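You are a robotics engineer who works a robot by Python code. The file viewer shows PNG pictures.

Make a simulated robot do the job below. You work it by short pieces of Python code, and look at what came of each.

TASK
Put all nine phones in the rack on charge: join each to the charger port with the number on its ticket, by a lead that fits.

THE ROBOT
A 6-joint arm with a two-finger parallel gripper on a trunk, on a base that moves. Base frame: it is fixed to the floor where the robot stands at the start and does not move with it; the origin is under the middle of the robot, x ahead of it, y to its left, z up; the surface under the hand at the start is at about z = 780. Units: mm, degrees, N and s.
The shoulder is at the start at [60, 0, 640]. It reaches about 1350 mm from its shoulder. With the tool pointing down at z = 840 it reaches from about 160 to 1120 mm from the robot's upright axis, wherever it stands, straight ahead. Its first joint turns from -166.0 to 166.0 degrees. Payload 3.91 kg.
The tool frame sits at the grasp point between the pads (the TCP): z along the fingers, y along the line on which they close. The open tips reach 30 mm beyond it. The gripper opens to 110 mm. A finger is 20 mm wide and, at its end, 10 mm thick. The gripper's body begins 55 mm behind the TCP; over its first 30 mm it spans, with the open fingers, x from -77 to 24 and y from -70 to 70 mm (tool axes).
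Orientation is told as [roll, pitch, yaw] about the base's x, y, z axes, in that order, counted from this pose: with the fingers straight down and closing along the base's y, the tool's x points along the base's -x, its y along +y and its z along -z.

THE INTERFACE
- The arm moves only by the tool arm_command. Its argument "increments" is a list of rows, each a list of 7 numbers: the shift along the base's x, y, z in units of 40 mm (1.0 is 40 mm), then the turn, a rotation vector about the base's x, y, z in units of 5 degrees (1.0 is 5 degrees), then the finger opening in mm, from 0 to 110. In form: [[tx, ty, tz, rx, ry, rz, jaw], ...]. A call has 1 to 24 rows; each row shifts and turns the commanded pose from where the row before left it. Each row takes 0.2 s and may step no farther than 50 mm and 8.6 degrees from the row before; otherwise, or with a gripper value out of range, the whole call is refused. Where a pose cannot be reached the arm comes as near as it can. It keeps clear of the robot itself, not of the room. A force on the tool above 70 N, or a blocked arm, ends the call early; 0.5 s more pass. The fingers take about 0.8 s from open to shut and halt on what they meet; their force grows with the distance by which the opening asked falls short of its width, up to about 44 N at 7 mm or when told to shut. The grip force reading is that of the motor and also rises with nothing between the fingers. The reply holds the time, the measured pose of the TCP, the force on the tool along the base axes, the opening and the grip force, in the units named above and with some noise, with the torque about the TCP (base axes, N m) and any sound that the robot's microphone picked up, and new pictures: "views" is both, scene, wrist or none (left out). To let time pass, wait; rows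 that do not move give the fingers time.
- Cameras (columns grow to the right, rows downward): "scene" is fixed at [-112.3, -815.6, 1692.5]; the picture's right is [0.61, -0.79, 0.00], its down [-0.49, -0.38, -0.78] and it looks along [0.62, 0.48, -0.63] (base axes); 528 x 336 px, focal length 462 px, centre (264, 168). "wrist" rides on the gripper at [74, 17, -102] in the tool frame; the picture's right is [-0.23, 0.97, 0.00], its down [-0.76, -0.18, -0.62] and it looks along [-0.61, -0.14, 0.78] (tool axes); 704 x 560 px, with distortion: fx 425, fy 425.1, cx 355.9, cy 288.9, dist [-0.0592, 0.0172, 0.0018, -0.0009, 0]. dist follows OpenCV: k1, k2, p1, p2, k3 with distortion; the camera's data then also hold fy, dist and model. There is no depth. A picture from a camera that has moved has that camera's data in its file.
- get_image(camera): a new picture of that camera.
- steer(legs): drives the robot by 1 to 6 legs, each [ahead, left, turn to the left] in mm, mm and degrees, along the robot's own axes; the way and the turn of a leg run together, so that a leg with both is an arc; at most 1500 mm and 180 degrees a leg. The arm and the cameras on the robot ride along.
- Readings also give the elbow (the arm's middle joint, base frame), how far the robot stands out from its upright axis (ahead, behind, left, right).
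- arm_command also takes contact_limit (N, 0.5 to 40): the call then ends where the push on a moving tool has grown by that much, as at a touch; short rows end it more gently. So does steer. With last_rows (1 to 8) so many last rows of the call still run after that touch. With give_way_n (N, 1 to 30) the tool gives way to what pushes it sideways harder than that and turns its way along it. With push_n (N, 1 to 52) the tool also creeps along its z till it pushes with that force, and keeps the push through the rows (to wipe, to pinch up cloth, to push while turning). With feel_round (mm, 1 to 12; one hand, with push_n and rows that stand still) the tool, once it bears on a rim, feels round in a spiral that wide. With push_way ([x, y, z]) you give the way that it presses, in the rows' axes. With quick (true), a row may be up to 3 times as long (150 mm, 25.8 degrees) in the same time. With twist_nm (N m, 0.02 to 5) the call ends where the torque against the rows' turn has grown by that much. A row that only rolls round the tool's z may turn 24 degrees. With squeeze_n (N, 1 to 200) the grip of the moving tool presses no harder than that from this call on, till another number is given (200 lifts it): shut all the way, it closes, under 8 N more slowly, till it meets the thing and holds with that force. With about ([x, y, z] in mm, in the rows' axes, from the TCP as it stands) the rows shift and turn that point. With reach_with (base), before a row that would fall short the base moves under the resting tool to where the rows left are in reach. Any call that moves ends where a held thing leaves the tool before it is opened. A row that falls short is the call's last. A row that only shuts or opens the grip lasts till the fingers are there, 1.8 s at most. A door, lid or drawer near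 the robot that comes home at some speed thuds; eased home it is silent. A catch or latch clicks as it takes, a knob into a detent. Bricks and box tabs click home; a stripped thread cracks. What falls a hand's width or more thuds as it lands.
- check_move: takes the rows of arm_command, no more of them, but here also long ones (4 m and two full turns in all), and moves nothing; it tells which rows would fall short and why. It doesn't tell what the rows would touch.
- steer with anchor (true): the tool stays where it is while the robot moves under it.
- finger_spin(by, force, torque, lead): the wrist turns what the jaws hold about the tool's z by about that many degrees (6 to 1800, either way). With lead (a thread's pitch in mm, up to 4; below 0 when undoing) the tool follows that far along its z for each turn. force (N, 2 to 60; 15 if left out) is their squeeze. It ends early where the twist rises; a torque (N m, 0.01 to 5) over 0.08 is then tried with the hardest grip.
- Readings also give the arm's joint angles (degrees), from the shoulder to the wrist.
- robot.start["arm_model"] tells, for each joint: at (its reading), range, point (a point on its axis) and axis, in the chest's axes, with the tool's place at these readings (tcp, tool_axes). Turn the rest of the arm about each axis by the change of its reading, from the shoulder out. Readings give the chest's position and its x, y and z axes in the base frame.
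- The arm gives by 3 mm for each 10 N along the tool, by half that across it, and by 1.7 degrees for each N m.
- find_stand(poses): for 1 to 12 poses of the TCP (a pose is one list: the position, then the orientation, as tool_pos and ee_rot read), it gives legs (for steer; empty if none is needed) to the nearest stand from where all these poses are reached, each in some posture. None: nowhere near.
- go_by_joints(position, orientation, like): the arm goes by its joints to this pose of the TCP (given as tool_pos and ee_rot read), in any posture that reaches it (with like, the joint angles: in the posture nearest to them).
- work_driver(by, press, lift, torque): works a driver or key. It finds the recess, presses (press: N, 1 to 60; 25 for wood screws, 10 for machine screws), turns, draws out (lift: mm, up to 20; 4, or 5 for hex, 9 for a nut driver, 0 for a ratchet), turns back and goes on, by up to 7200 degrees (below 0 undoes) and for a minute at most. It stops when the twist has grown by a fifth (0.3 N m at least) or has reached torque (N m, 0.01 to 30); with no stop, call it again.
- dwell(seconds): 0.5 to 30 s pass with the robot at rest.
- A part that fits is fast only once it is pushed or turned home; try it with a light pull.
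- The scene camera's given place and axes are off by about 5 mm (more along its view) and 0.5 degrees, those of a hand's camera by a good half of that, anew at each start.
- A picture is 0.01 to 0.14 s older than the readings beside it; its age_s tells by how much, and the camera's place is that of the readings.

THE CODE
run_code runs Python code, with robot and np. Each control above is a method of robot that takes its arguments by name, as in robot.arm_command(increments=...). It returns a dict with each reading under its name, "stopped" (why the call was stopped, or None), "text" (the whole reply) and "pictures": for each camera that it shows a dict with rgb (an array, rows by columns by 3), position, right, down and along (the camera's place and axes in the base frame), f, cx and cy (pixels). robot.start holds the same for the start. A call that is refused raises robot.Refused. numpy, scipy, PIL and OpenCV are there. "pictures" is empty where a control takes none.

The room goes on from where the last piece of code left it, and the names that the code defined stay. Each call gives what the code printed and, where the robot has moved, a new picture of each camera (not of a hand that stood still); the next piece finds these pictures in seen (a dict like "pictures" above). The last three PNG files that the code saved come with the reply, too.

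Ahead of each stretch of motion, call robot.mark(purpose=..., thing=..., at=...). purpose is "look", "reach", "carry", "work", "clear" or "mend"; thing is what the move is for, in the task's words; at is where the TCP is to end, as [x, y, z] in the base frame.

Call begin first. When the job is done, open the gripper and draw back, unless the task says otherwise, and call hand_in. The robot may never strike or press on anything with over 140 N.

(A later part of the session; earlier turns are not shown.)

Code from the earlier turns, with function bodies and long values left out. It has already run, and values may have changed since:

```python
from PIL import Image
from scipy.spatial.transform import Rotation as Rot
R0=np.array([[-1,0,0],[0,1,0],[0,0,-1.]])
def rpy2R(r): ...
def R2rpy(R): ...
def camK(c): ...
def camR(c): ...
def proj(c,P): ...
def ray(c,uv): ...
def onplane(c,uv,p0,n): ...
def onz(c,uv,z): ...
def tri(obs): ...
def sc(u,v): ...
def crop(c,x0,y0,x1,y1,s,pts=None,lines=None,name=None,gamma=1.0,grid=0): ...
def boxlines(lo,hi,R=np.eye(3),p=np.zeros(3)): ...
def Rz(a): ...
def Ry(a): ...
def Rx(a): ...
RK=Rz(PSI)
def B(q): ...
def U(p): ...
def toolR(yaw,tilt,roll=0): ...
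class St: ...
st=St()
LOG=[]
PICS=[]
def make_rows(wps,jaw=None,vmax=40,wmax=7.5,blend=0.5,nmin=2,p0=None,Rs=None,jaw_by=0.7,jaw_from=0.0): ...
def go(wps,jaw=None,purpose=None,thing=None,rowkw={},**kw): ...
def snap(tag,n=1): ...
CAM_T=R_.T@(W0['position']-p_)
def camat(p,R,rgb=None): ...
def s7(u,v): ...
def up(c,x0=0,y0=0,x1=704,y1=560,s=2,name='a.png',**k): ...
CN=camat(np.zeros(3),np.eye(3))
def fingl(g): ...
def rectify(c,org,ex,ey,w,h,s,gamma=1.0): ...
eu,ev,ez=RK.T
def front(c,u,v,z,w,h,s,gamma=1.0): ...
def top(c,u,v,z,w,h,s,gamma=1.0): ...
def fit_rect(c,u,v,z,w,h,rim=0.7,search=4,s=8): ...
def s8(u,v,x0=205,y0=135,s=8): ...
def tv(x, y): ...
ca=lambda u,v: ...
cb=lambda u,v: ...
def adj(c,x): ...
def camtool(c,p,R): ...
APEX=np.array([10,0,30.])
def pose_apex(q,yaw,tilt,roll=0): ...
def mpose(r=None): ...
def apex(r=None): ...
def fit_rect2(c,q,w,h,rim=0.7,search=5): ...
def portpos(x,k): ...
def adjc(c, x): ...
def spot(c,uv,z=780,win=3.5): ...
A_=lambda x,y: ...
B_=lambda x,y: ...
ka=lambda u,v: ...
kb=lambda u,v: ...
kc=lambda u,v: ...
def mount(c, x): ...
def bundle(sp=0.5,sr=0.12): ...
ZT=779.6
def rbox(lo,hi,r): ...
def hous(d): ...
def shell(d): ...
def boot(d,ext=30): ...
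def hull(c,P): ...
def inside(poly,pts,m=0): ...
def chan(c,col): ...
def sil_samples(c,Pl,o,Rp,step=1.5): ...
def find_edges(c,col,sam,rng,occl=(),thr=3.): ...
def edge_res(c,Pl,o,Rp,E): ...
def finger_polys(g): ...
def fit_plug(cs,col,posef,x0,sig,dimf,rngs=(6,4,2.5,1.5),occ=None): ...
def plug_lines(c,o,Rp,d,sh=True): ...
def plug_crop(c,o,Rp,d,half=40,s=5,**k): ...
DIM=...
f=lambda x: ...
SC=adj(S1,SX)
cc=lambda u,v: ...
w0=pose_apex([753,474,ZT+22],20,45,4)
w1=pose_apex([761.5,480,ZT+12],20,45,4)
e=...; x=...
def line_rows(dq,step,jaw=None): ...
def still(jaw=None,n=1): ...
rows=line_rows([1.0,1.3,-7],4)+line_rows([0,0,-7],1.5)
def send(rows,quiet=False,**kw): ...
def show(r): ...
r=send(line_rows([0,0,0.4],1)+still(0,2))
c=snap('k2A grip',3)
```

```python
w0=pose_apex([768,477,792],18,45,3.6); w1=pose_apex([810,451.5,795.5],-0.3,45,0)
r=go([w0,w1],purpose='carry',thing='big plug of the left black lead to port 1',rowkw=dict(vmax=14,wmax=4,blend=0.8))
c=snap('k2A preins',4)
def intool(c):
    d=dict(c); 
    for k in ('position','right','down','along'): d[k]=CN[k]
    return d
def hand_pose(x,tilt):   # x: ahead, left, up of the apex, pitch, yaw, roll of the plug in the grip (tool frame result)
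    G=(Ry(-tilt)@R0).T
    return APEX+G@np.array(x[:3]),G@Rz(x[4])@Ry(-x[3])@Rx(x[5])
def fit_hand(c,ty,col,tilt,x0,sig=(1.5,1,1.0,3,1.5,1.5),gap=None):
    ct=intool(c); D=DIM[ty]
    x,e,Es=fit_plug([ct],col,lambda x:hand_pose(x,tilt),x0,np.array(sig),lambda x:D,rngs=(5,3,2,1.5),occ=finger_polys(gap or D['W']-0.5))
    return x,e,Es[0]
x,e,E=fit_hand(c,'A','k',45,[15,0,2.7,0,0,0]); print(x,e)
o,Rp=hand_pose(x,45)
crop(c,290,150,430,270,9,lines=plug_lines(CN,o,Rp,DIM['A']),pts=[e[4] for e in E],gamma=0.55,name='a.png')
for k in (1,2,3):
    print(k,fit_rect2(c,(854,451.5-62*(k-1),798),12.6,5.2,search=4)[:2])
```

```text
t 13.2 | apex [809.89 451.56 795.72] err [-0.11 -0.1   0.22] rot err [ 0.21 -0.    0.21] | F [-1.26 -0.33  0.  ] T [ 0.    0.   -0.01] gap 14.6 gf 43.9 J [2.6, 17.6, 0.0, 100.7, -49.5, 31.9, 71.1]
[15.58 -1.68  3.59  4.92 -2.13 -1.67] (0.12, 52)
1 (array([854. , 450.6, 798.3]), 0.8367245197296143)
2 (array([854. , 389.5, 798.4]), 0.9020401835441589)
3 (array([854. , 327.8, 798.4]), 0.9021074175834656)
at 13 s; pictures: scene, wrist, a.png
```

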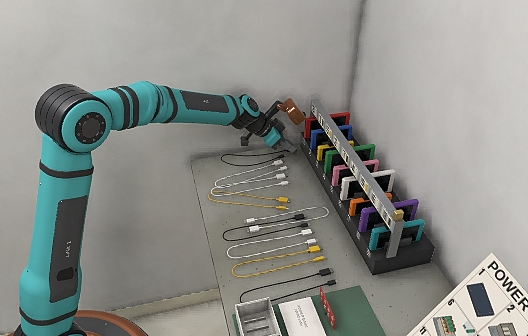

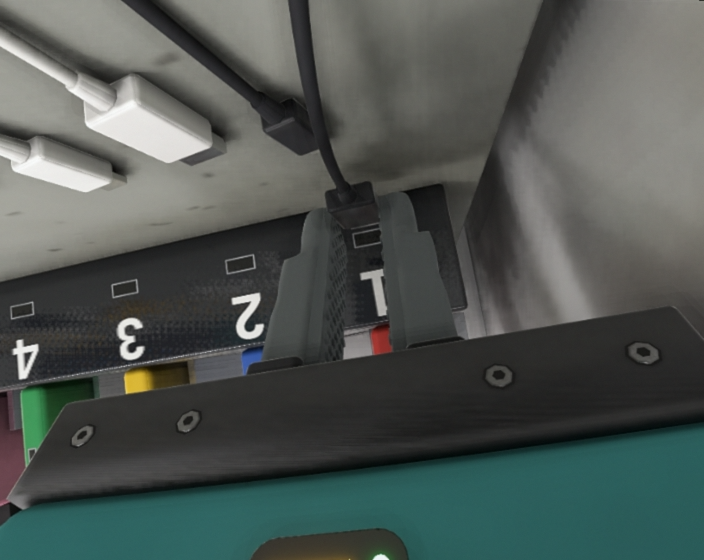

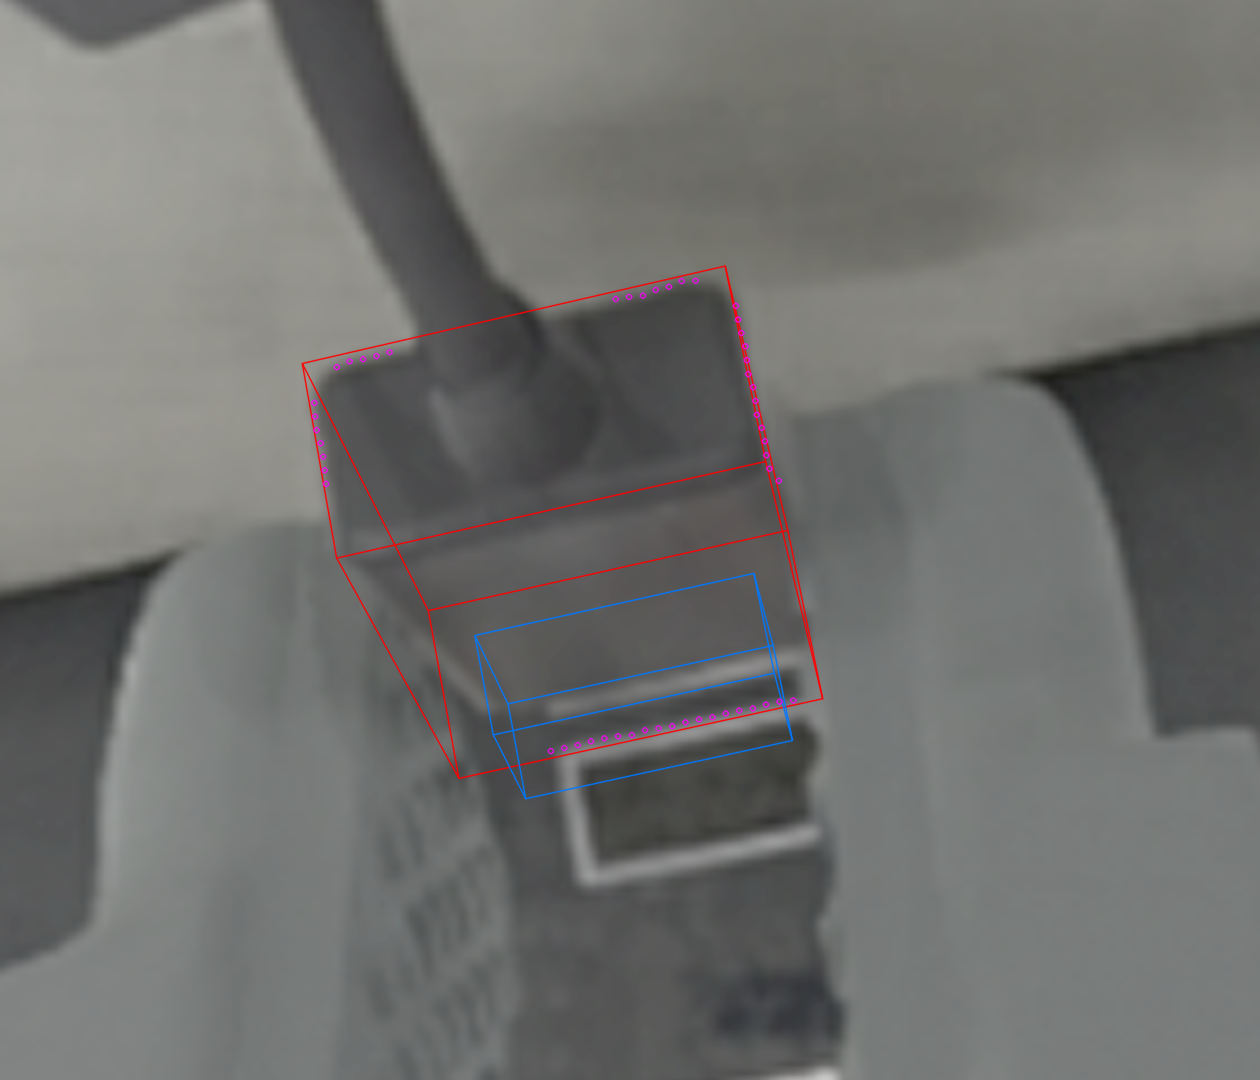

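```python
cg=[p for p in PICS if p['tag']=='k2A grip'][0]
x,e,E=fit_hand(cg,'A','k',45,[15,0,2.7,0,0,0]); print(x,e)
o,Rp=hand_pose(x,45)
o1=crop(cg,300,160,410,260,8,lines=plug_lines(CN,o,Rp,DIM['A']),pts=[e[4] for e in E],gamma=0.55)
o2=crop(c,300,160,410,260,8,lines=plug_lines(CN,o,Rp,DIM['A'])+[(proj(CN,l),(0,255,0)) for l in fingl(14.6)],gamma=0.55)
Image.fromarray(np.hstack([o1,o2])).save('a.png')
```

```text
[16.85 -1.47  1.17 -0.12 -1.14 -1.75] (0.14, 47)
at 13 s; pictures: a.png
```

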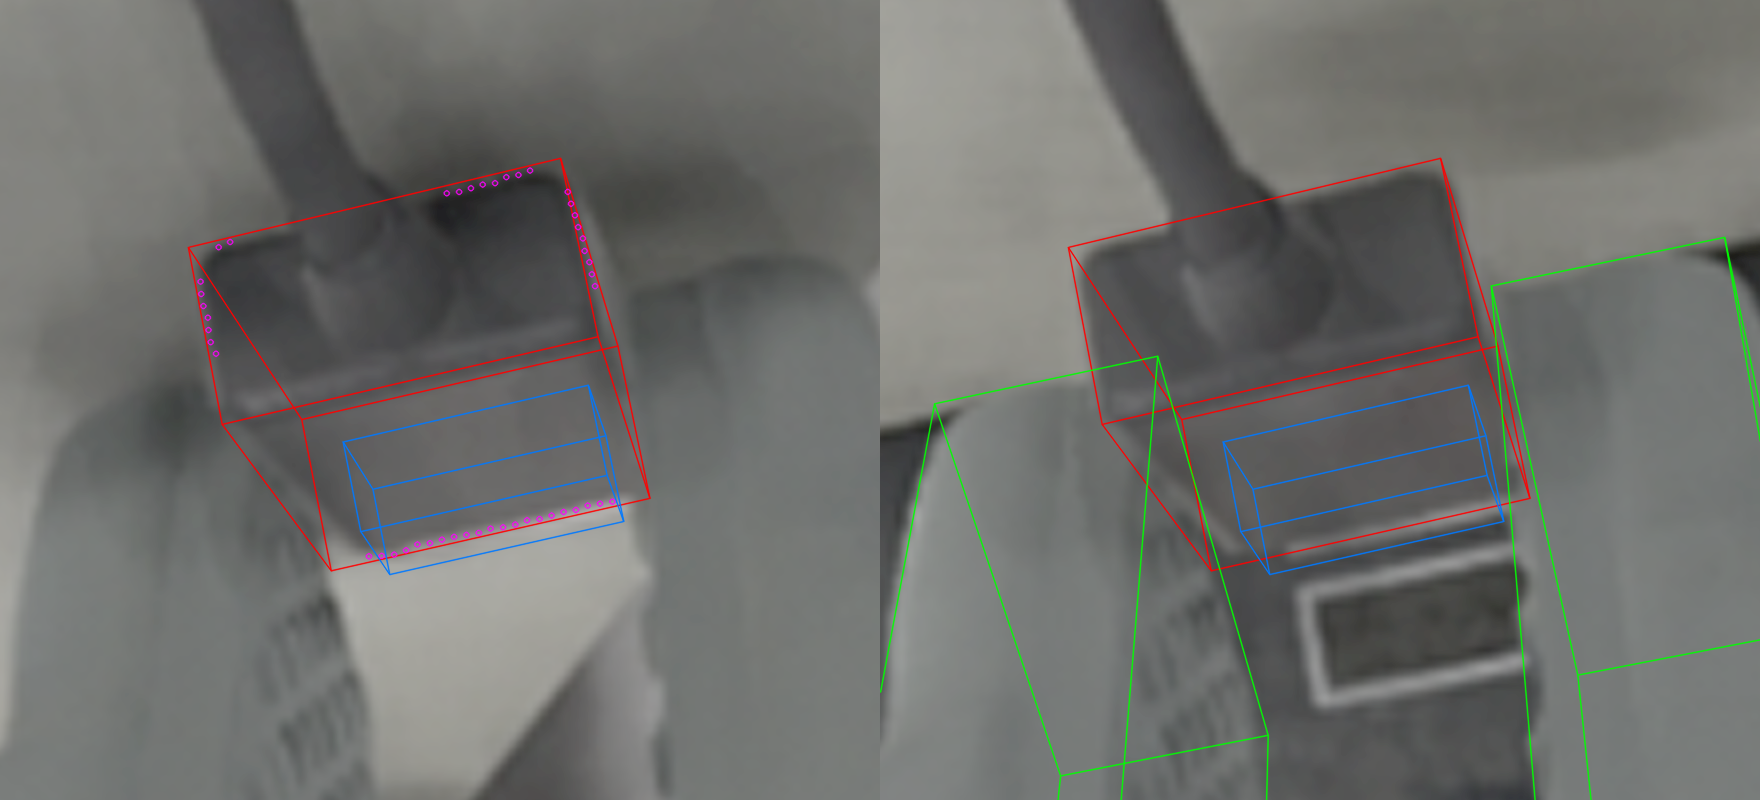

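```python
DIM['A']['sl']=8.2
def toolfromcam(c):
    R=camR(c).T@camR(CN); return c['position']-R@CN['position'],R
def tip_rack(c,x,ty,tilt):
    p,R=toolfromcam(c); o,Rp=hand_pose(x,tilt); return U(p+R@(o+Rp@np.array([DIM[ty]['sl'],0,0]))),RK.T@R@Rp
xh=np.array([16.5,-1.2,1.05,-0.5,-0.5,0])
tip,Rt=tip_rack(c,xh,'A',45); port=np.array([854.9,451.1,798.1]); d=port-tip; print(tip,d)
robot.mark(purpose='work',thing='push the black lead into port 1',at=[float(a) for a in st.p+B(d+[8,0,0])])
rows=line_rows([d[0]-7,d[1],d[2]],5)+line_rows([7+9,0,0],2)
r=send(rows,contact_limit=4)
c=snap('k2A touch',3); tip,_=tip_rack(c,xh,'A',45); print('tip',tip)
crop(c,290,150,430,270,8,gamma=0.55,name='a.png')
```

```text
[833.9  451.4  796.31] [21.   -0.3   1.79]
t 15.6 | apex [831.91 451.82 797.42] err [0.   0.47 0.12] rot err [ 0.21 -0.    0.21] | F [-1.3   0.39  0.3 ] T [-0.01  0.04 -0.07] gap 14.6 gf 43.8 J [3.6, 19.2, 0.0, 98.0, -47.8, 31.9, 68.5]
    stopped in row 9: the force on the tool changed by as much as was asked; the commanded pose now lies on the row's line, as far along as the tool got
tip [857.2  450.63 800.47]
at 16 s; pictures: scene, wrist, a.png
```

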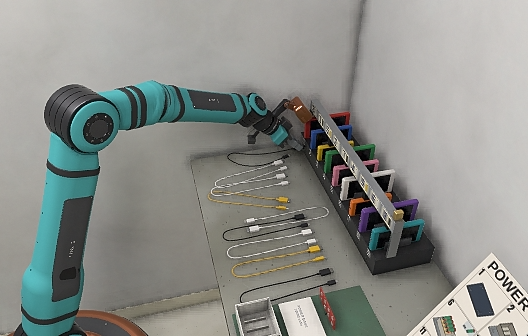

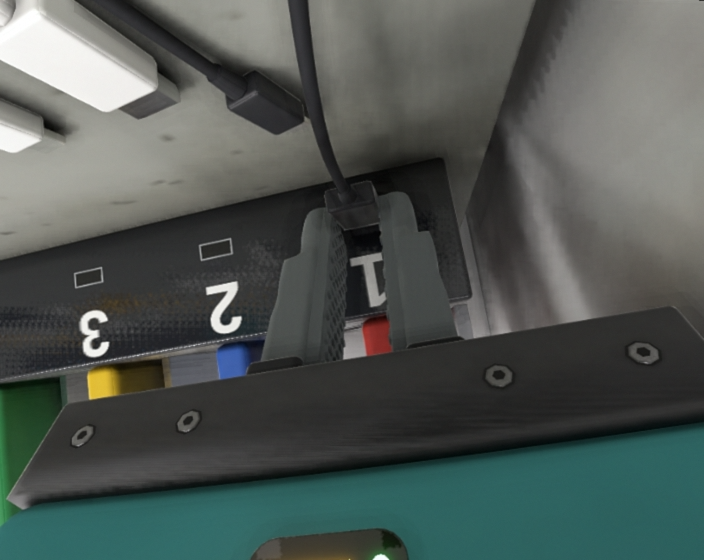

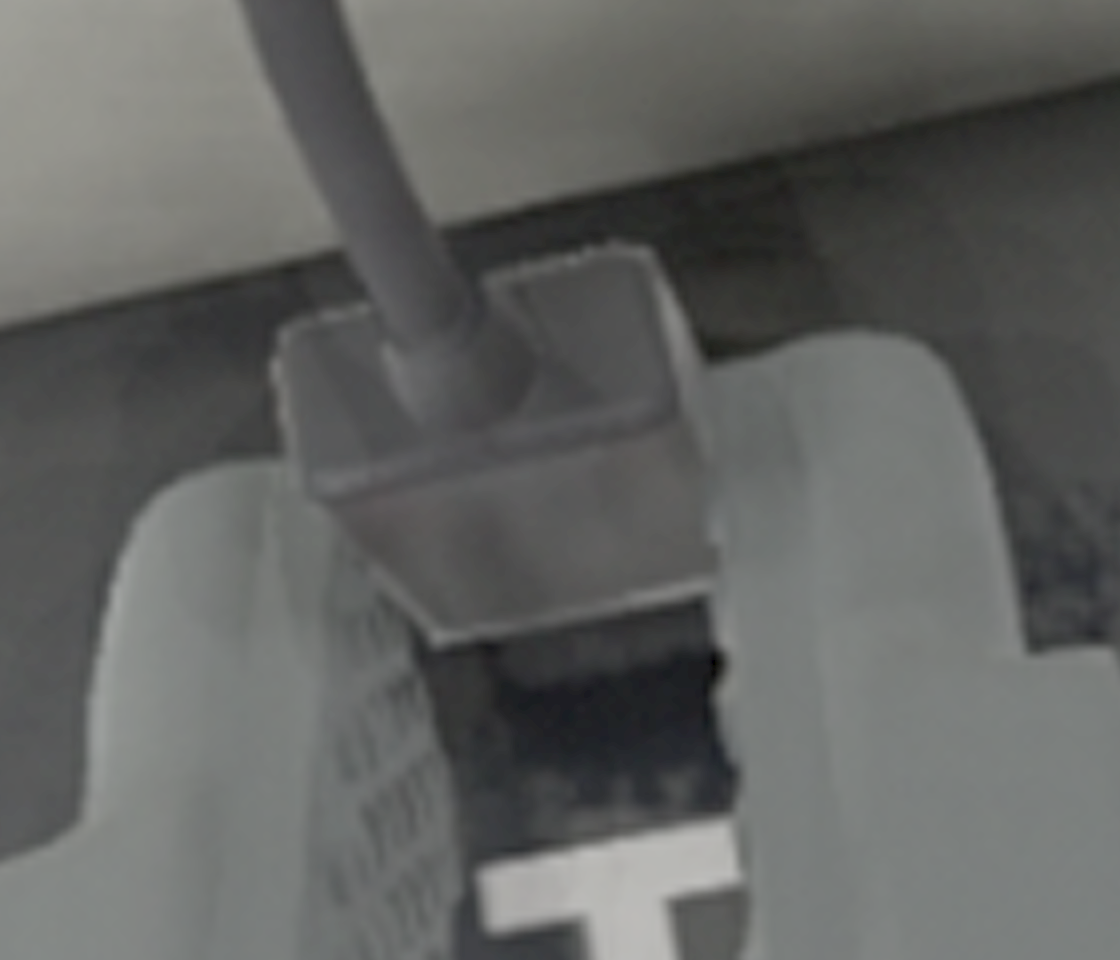

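```python
for pc in PICS[-2:]:
    print(pc['tag'],U(pc['position']), 'cam in cmd tool',pc['cmd_R'].T@(pc['position']-pc['cmd_p']), np.degrees(Rot.from_matrix(toolfromcam(pc)[1]@pc['cmd_R'].T).as_rotvec()))
    for k in (2,3):
        print(k,fit_rect2(pc,(854.9,451.5-62*(k-1),799),12.6,5.2,search=4)[:2])
print(U(seen['wrist']['position']),seen['wrist']['age_s'], U(mpose()[0]+mpose()[1]@CAM_T))
for l in LOG: print(l[2]['clock'],l[2]['chest position'],l[2]['chest axes'][2],l[2]['robot x, y, heading'])
```

```text
k2A preins [670.41 468.57 843.  ] cam in cmd tool [  75.18   16.34 -102.35] [ 0.12 -0.1  -0.03]
2 (array([854.9, 389.1, 798.2]), 0.886393129825592)
3 (array([854.9, 327.1, 798.2]), 0.8902331590652466)
k2A touch [693.74 467.94 847.2 ] cam in cmd tool [  72.48   16.02 -103.06] [ 0.16 -0.12 -0.09]
2 (array([854.9, 388.4, 799.6]), 0.8807036280632019)
3 (array([854.9, 326.4, 799.6]), 0.8825532793998718)
[693.74 467.94 847.2 ] 0.024 [693.06 466.95 845.12]
3.1 [61.3, -0.4, 638.8] [0.0023, -0.0005, 1.0] [-0.5, 1.5, -0.3]
5.9 [60.5, -0.9, 640.0] [0.002, -0.001, 1.0] [-0.8, 1.3, -0.3]
7.0 [62.2, -0.1, 638.0] [0.0038, -0.0001, 1.0] [-0.4, 1.6, -0.3]
8.5 [62.3, -0.4, 638.0] [0.0042, -0.0002, 1.0] [-0.5, 1.5, -0.3]
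10.5 [62.2, -0.3, 638.0] [0.0041, -0.0002, 1.0] [-0.5, 1.5, -0.3]
11.3 [62.1, -0.3, 638.0] [0.0039, -0.0002, 1.0] [-0.5, 1.5, -0.3]
13.2 [62.5, -0.3, 638.0] [0.0045, -0.0002, 1.0] [-0.5, 1.5, -0.3]
15.6 [62.5, -0.4, 638.0] [0.0045, -0.0003, 1.0] [-0.5, 1.5, -0.3]
at 16 s; pictures: none, as the robot has not moved
```

```python
def rect_line(c,q,w,h): return proj(c,[B([q[0],q[1]+a*w/2,q[2]+b*h/2]) for a,b in ((1,1),(1,-1),(-1,-1),(-1,1),(1,1))])
c=PICS[-1]; cp=PICS[-2]
o,Rp=hand_pose(xh,45)
shl=[(proj(CN,l),(0,120,255)) for l in boxlines((8.1,-6,-2.25),(8.2,6,2.25),Rp,o)]
o1=crop(cp,330,200,400,255,12,gamma=0.55,lines=shl+[(rect_line(cp,(854.9,451.1,798.2),12.6,5.2),(0,255,0))])
o2=crop(c,330,200,400,255,12,gamma=0.55,lines=shl+[(rect_line(c,(854.9,450.4,799.6),12.6,5.2),(0,255,0))])
o3=crop(cp,330,200,400,255,12,gamma=0.55);o4=crop(c,330,200,400,255,12,gamma=0.55)
Image.fromarray(np.vstack([np.hstack([o1,o2]),np.hstack([o3,o4])])).save('a.png')
```

```text
at 16 s; pictures: a.png
```

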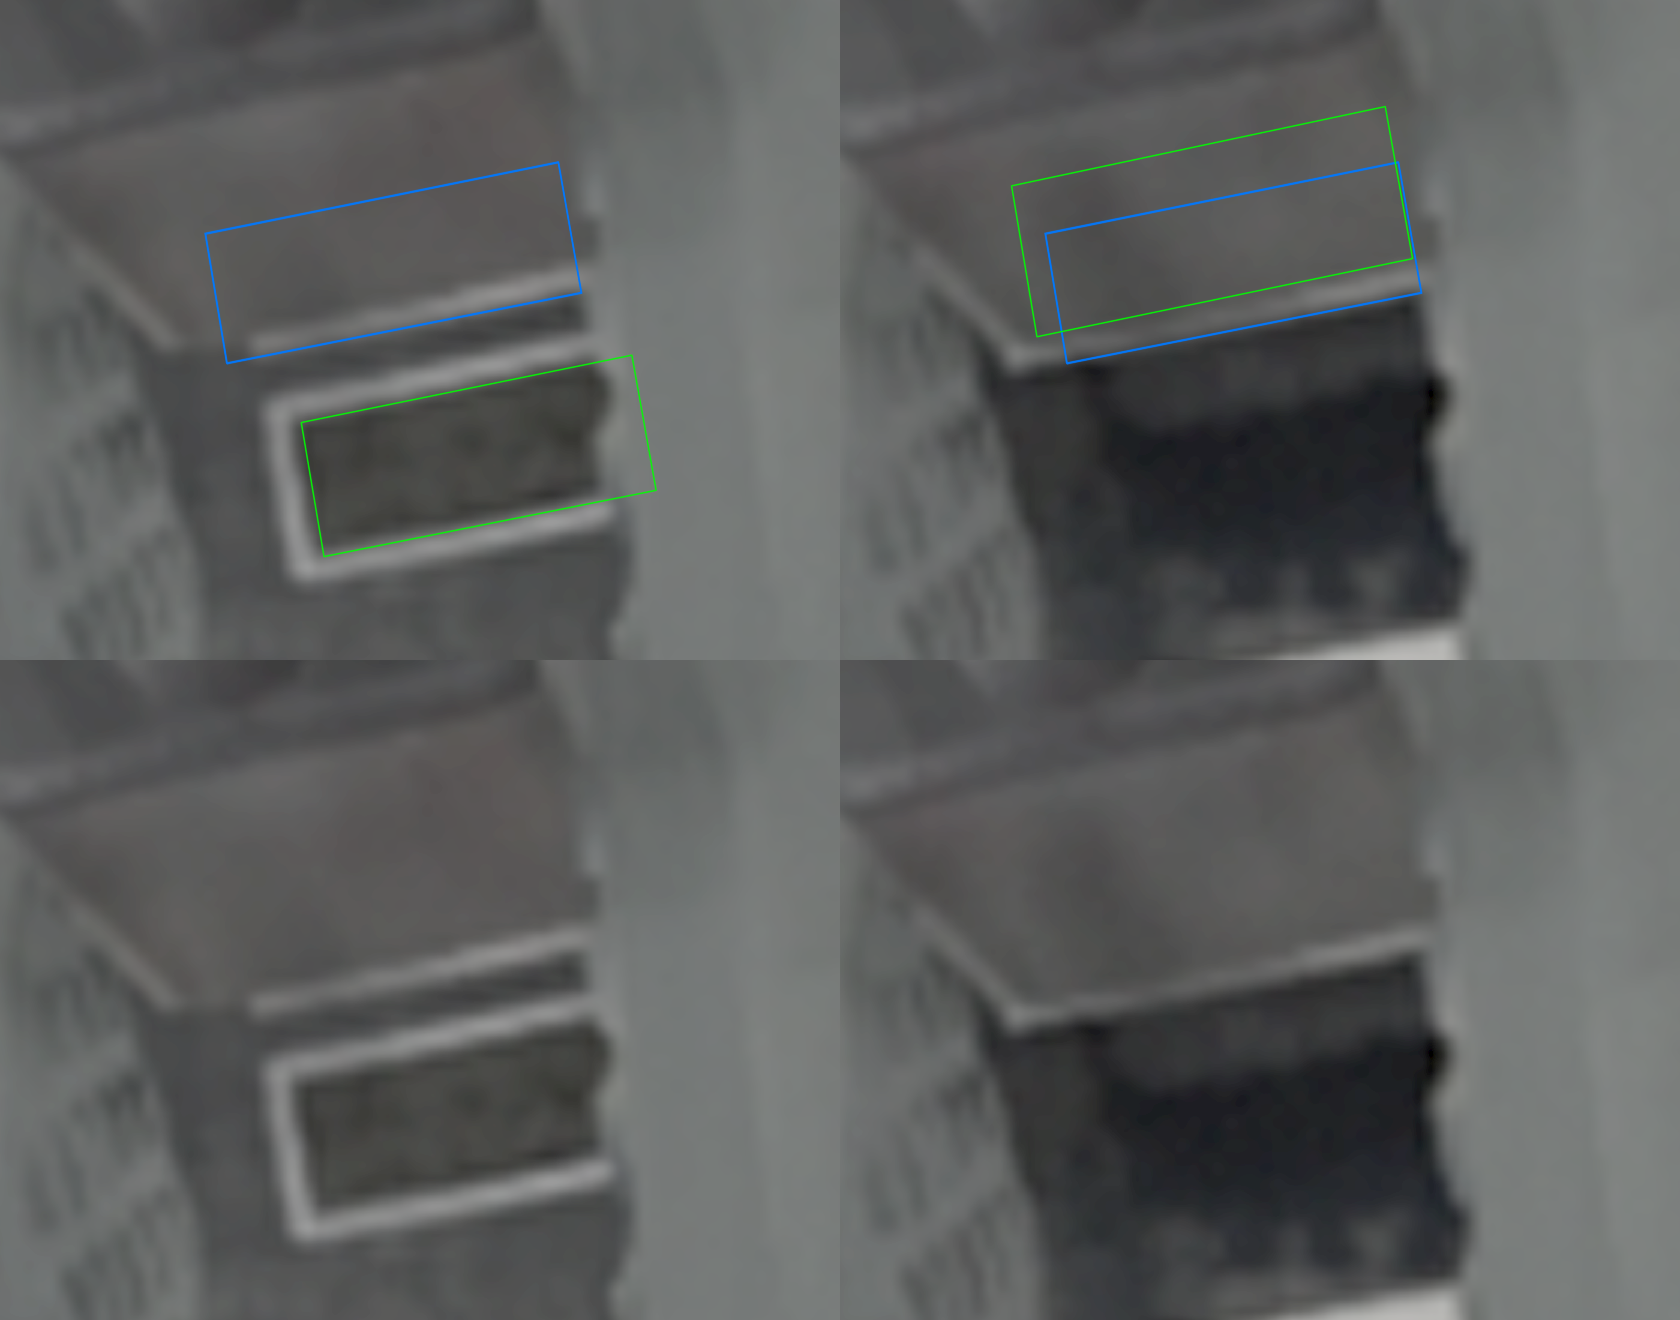

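```python
rows=line_rows([0,-0.3,-0.6],1)+line_rows([10,0,0],2)
r=send(rows,contact_limit=14)
c=snap('k2A push',3)
for k in (2,3): print(k,fit_rect2(c,(854.9,451.5-62*(k-1),799),12.6,5.2,search=4)[:2])
tip,_=tip_rack(c,xh,'A',45); print('tip',tip)
crop(c,290,150,430,270,7,gamma=0.55,name='a.png')
```

```text
t 17.3 | apex [832.05 451.37 797.49] err [0.   0.43 0.92] rot err [-0.07  0.5   0.33] | F [-5.45  1.39  0.1 ] T [0.07 0.1  0.12] gap 14.6 gf 44.5 J [3.7, 19.3, 0.0, 97.9, -46.7, 32.0, 67.2]
    stopped in row 6: the force on the tool changed by as much as was asked; the commanded pose now lies on the row's line, as far along as the tool got
2 (array([854.9, 388.6, 797.8]), 0.8898171782493591)
3 (array([854.9, 326.9, 797.8]), 0.8901214003562927)
tip [858.19 450.53 797.41]
at 17 s; pictures: scene, wrist, a.png
```

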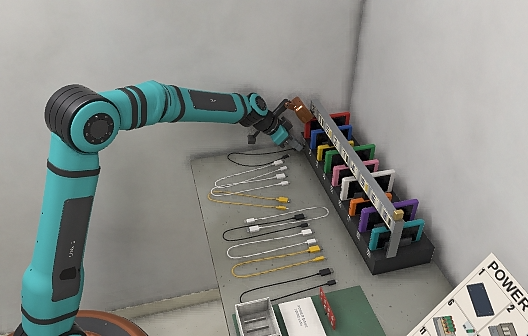

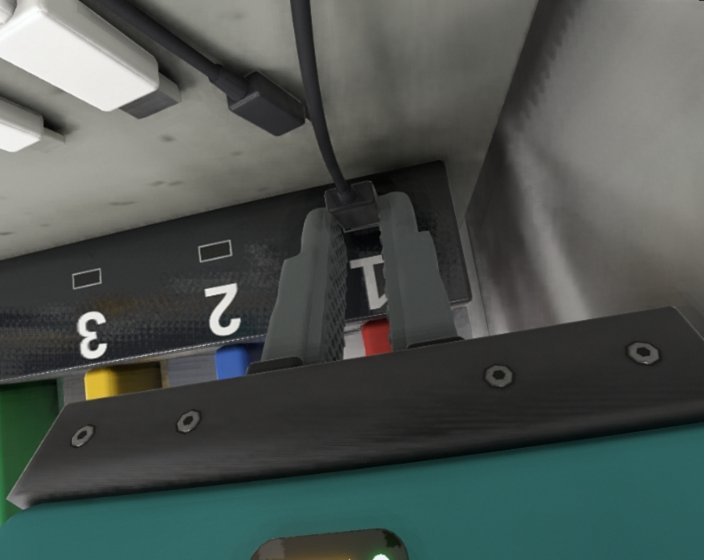

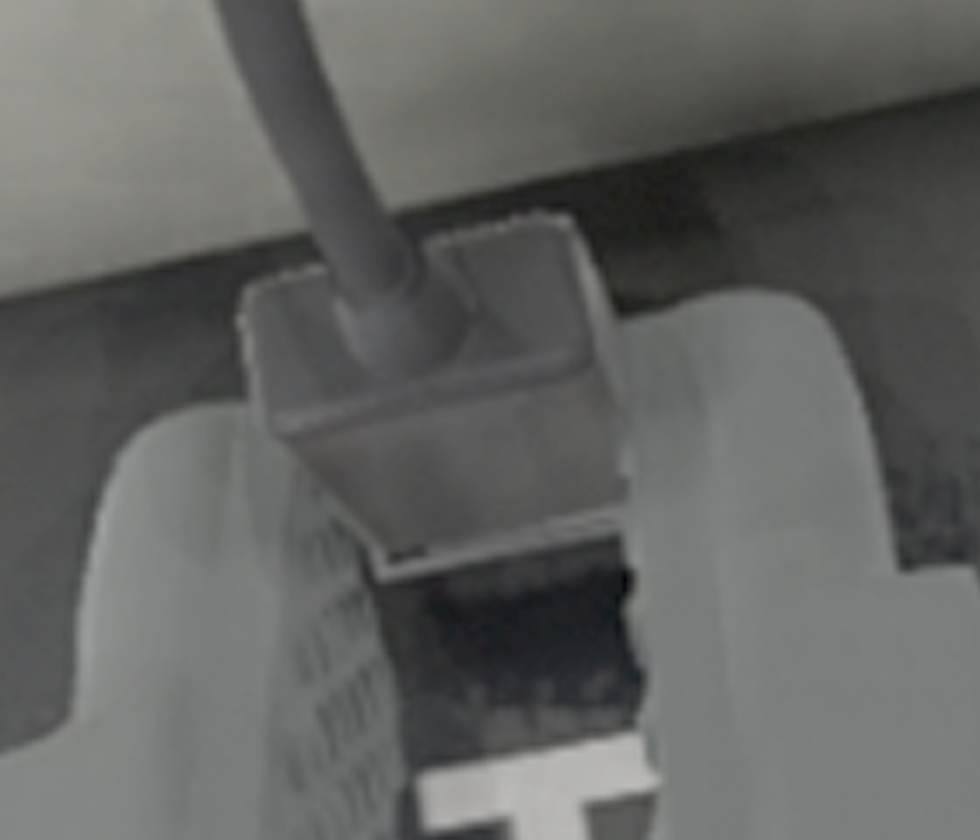

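```python
o1=crop(c,335,208,390,240,20,gamma=0.55,grid=5,lines=[(rect_line(c,(854.9,450.5,797.8),12.6,5.2),(0,255,0))])
o2=crop(c,335,208,390,240,20,gamma=0.55,grid=5)
Image.fromarray(np.vstack([o1,o2])).save('a.png')
print(U(onplane(c,[(350.8,228.3),(378,222.2),(345.3,229.6)],B([854.9,0,0]),eu)))
```

```text
[[854.9  446.   800.17]
 [854.9  456.87 799.93]
 [854.9  443.77 800.24]]
at 17 s; pictures: a.png
```

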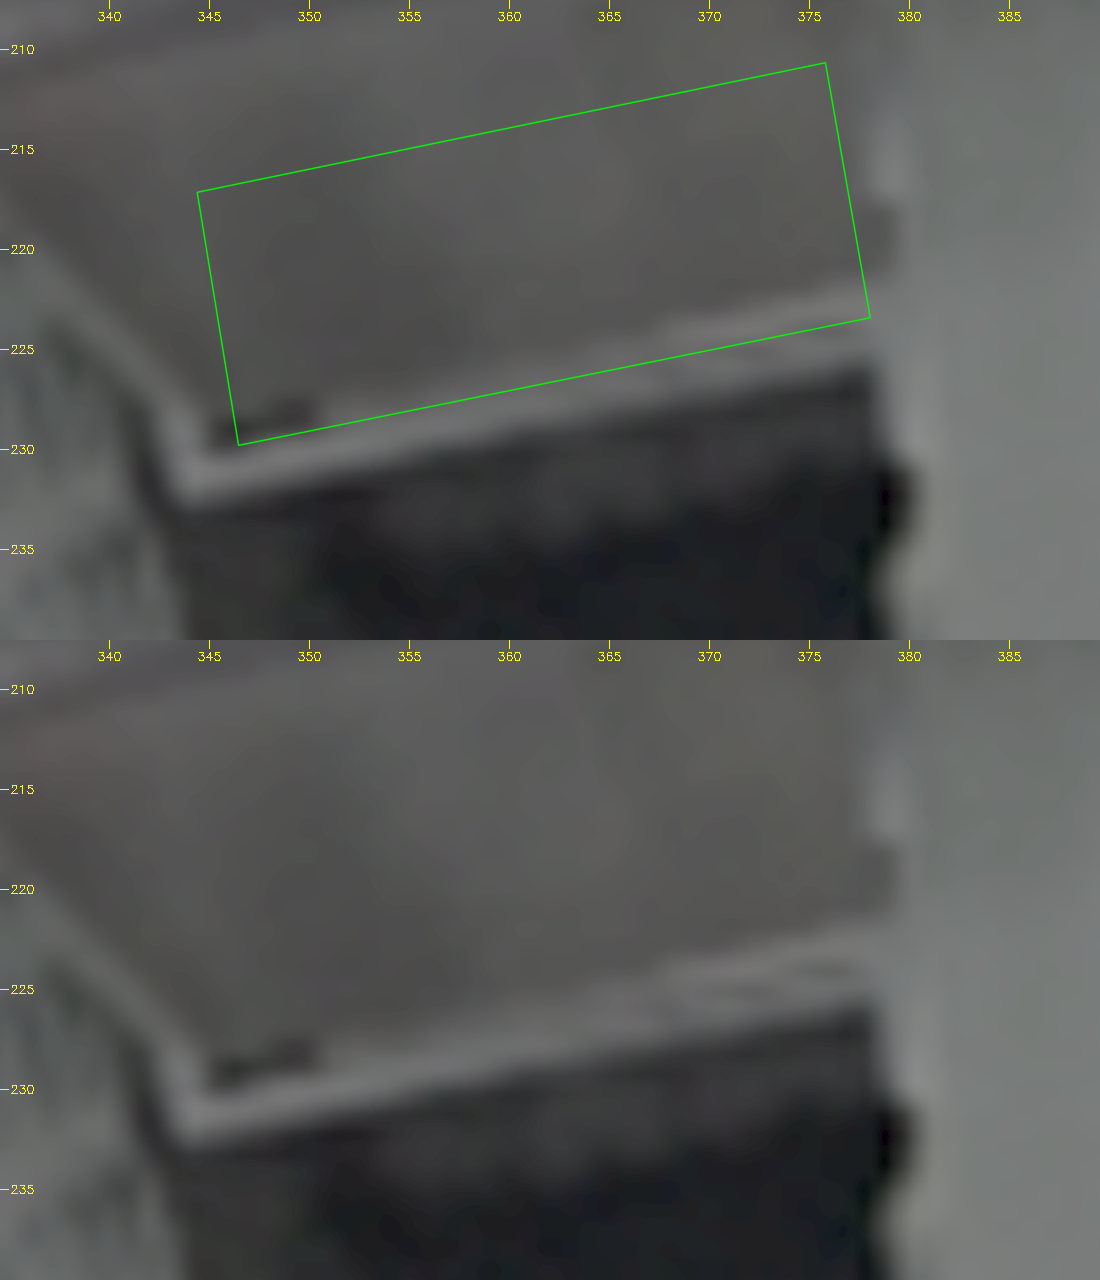

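```python
r=send(line_rows([-1.5,-0.4,0],2)+line_rows([0,-1.2,0],2)+still(),quiet=True)
r=send(line_rows([12,0,0],1.5),contact_limit=14)
c=snap('k2A push2',3)
for k in (2,3): print(k,fit_rect2(c,(854.9,451.5-62*(k-1),799),12.6,5.2,search=4)[:2])
tip,_=tip_rack(c,xh,'A',45); print('tip',tip)
crop(c,290,150,430,270,7,gamma=0.55,name='a.png')
```

```text
t 20.3 | apex [837.98 450.74 796.62] err [-0.    1.63  0.12] rot err [-0.28  0.8  -0.18] | F [-4.58 -0.09 -1.6 ] T [ 0.07 -0.02  0.03] gap 14.6 gf 43.8 J [3.9, 19.8, 0.0, 97.0, -46.1, 32.7, 66.6]
    stopped in row 8: the force on the tool changed by as much as was asked; the commanded pose now lies on the row's line, as far along as the tool got
2 (array([854.9, 389.3, 799.6]), 0.8913397789001465)
3 (array([854.9, 327.5, 799.8]), 0.8883971571922302)
tip [863.34 449.81 799.18]
at 20 s; pictures: scene, wrist, a.png
```

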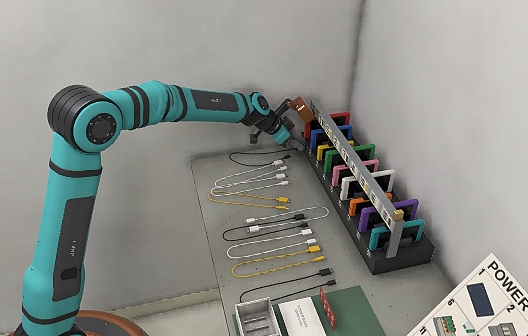

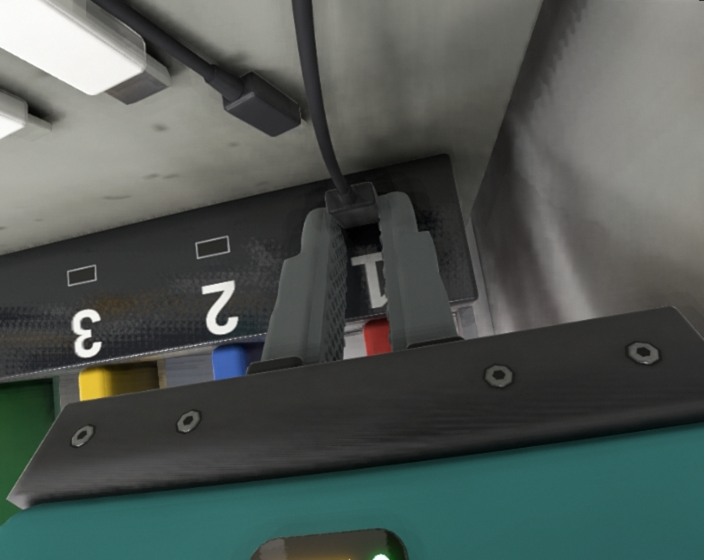

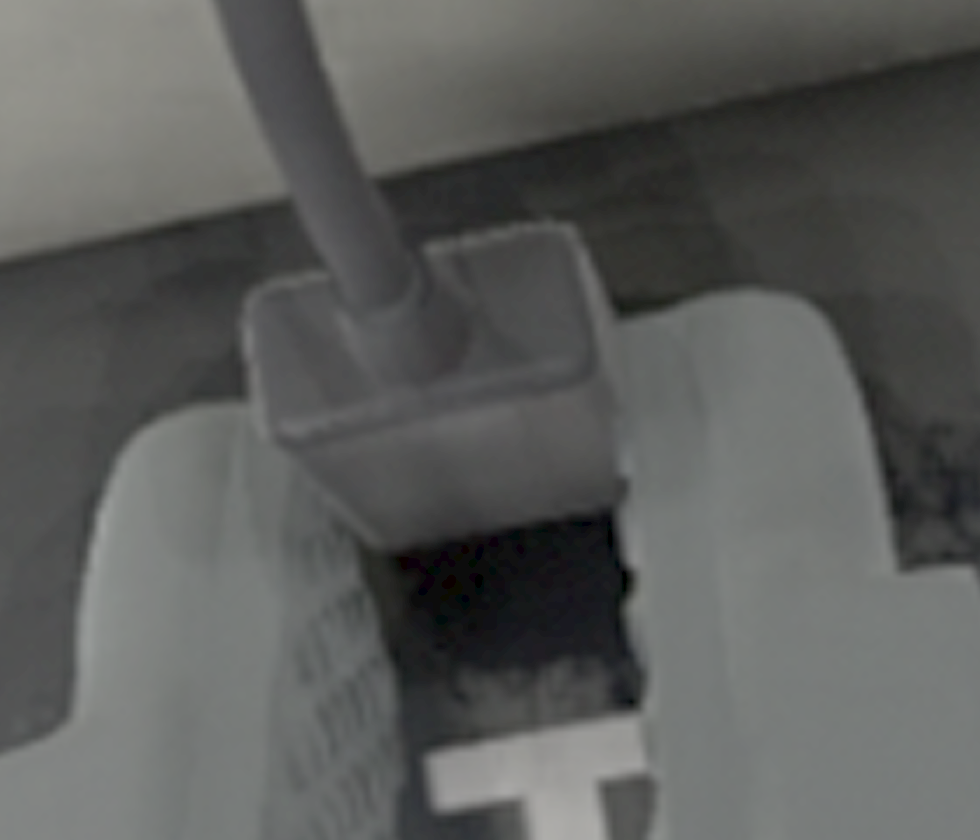

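```python
r=send(line_rows([4,0.4,0],1.4)+still(n=3))
c=snap('k2A push3',3)
for k in (2,3): print(k,fit_rect2(c,(854.9,451.5-62*(k-1),799),12.6,5.2,search=4)[:2])
tip,_=tip_rack(c,xh,'A',45); print('tip',tip)
crop(c,290,150,430,270,6,gamma=0.55,name='a.png')
```

```text
t 21.6 | apex [838.09 450.77 796.65] err [-3.94  1.15  0.12] rot err [-0.07  0.7  -0.17] | F [-16.68  -3.    -1.1 ] T [-0.02  0.25  0.03] gap 14.6 gf 44.2 J [4.0, 19.9, 0.0, 97.0, -46.0, 32.6, 66.6]
    mean force: [-14.0, 7.13, -2.12]
2 (array([854.9, 389.3, 799.6]), 0.8906954526901245)
3 (array([854.9, 327.4, 799.8]), 0.8887510895729065)
tip [863.36 449.8  799.15]
at 22 s; pictures: scene, wrist, a.png
```

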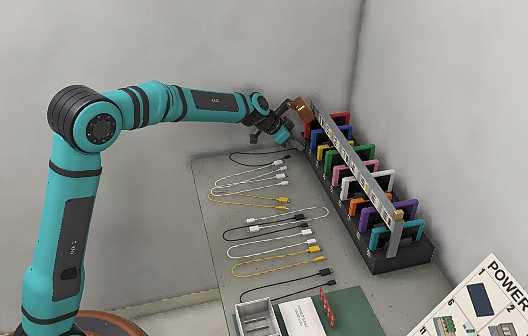

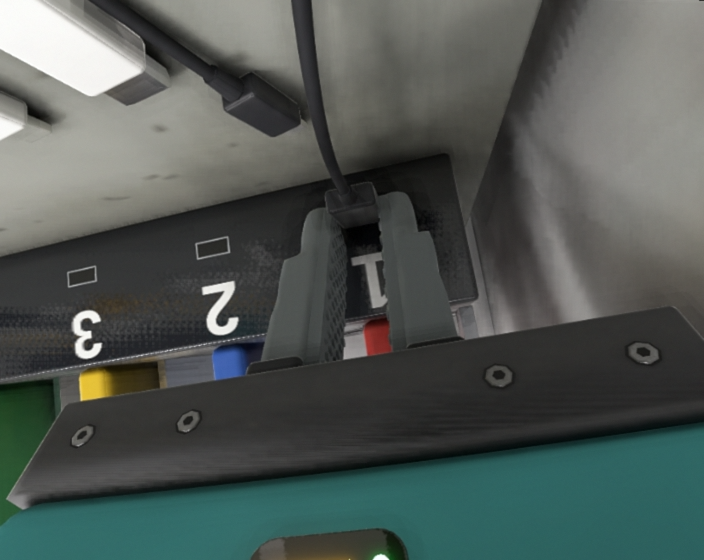

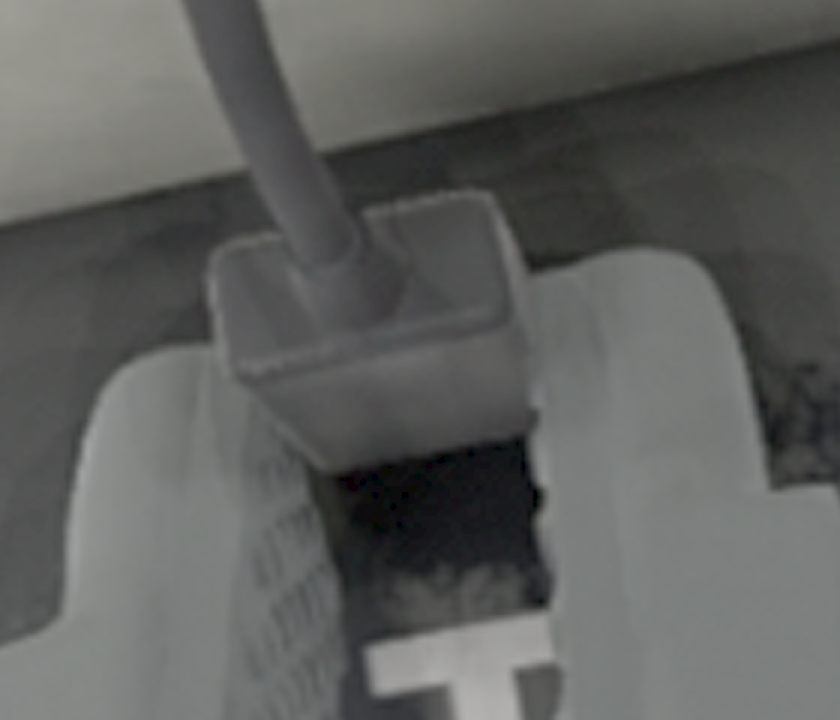

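```python
r=send(line_rows([-6.2,0.4,0],2.1)+still(n=3))
```

```text
t 22.9 | apex [838.09 450.77 796.49] err [ 1.96  0.64 -0.18] rot err [ 0.07  0.1  -0.03] | F [ 3.43  1.1  -0.3 ] T [ 0.03 -0.06  0.02] gap 14.6 gf 44.2 J [3.9, 19.6, 0.0, 97.5, -47.4, 32.0, 68.0]
    mean force: [2.04, -1.43, -0.8]
at 23 s; pictures: scene, wrist
```

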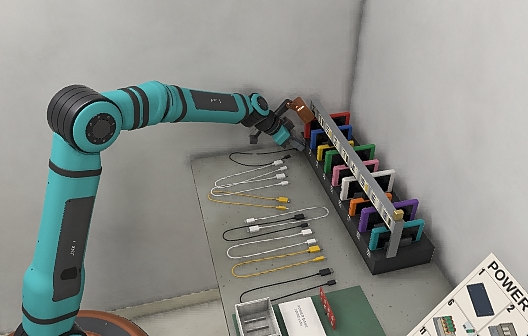

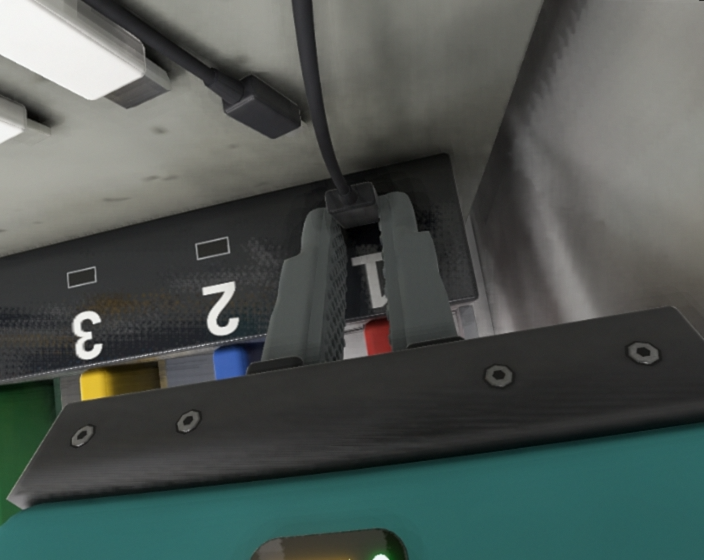

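```python
def release(jaw,thing,fwd=1.5):
    robot.mark(purpose='clear',thing=thing,at=[float(a) for a in st.p])
    return send(line_rows([fwd,0,0],3)+still(jaw,1),quiet=True)
release(25,'black lead in port 1')
def grasp_apex(x,back): return np.array([x[0]-back*np.cos(np.radians(x[2])),x[1]-back*np.sin(np.radians(x[2])),ZT])
g=grasp_apex((769.5,416.3,10.2),15.5)
w0=pose_apex([815,448,818],0,45); w1=pose_apex(g+[-8,-1.4,26],10.2,45)
r=go([w0,w1],purpose='reach',thing='big plug of the first white lead',rowkw=dict(vmax=22,wmax=5,blend=0.8))
c=snap('w4A pre',3)
def scene(n=3):
    S=dict(SC); S['rgb']=np.round(np.mean([robot.get_image(camera='scene')['pictures']['scene']['rgb'].astype(float) for i in range(n)],0)).astype(np.uint8); return S
def fit_table(c,ty,col,q,zt=None,sig=(6,6,8.),rngs=(7,4,2.5,1.5)):
    D=DIM[ty]; z=(ZT if zt is None else zt)+D['H']/2; pf=lambda x:(B([x[0],x[1],z]),RK@Rz(x[2]))
    x,e,_=fit_plug([c],col,pf,q,np.array(sig),lambda x:D,rngs=rngs); return x,e,plug_lines(c,*pf(x),D)
x,e,L=fit_table(c,'A','w',[769.5,416.3,10.2]); print(x,e)
up(c,100,0,604,380,3,name='a.png',lines=L,gamma=0.7)
crop(scene(),190,120,340,230,8,name='b.png')
```

```text
t 25.5 | apex [746.35 412.47 806.64] err [0.06 0.26 1.02] rot err [ 0.02 -0.1   0.2 ] | F [-0.66 -0.12  0.2 ] T [ 0.03 -0.    0.03] gap 24.5 gf 0.1 J [4.4, 9.6, 0.0, 110.6, -44.3, 23.0, 58.2]
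[768.44 415.82  10.37] (0.25, 89)
at 26 s; pictures: scene, wrist, a.png, b.png
```

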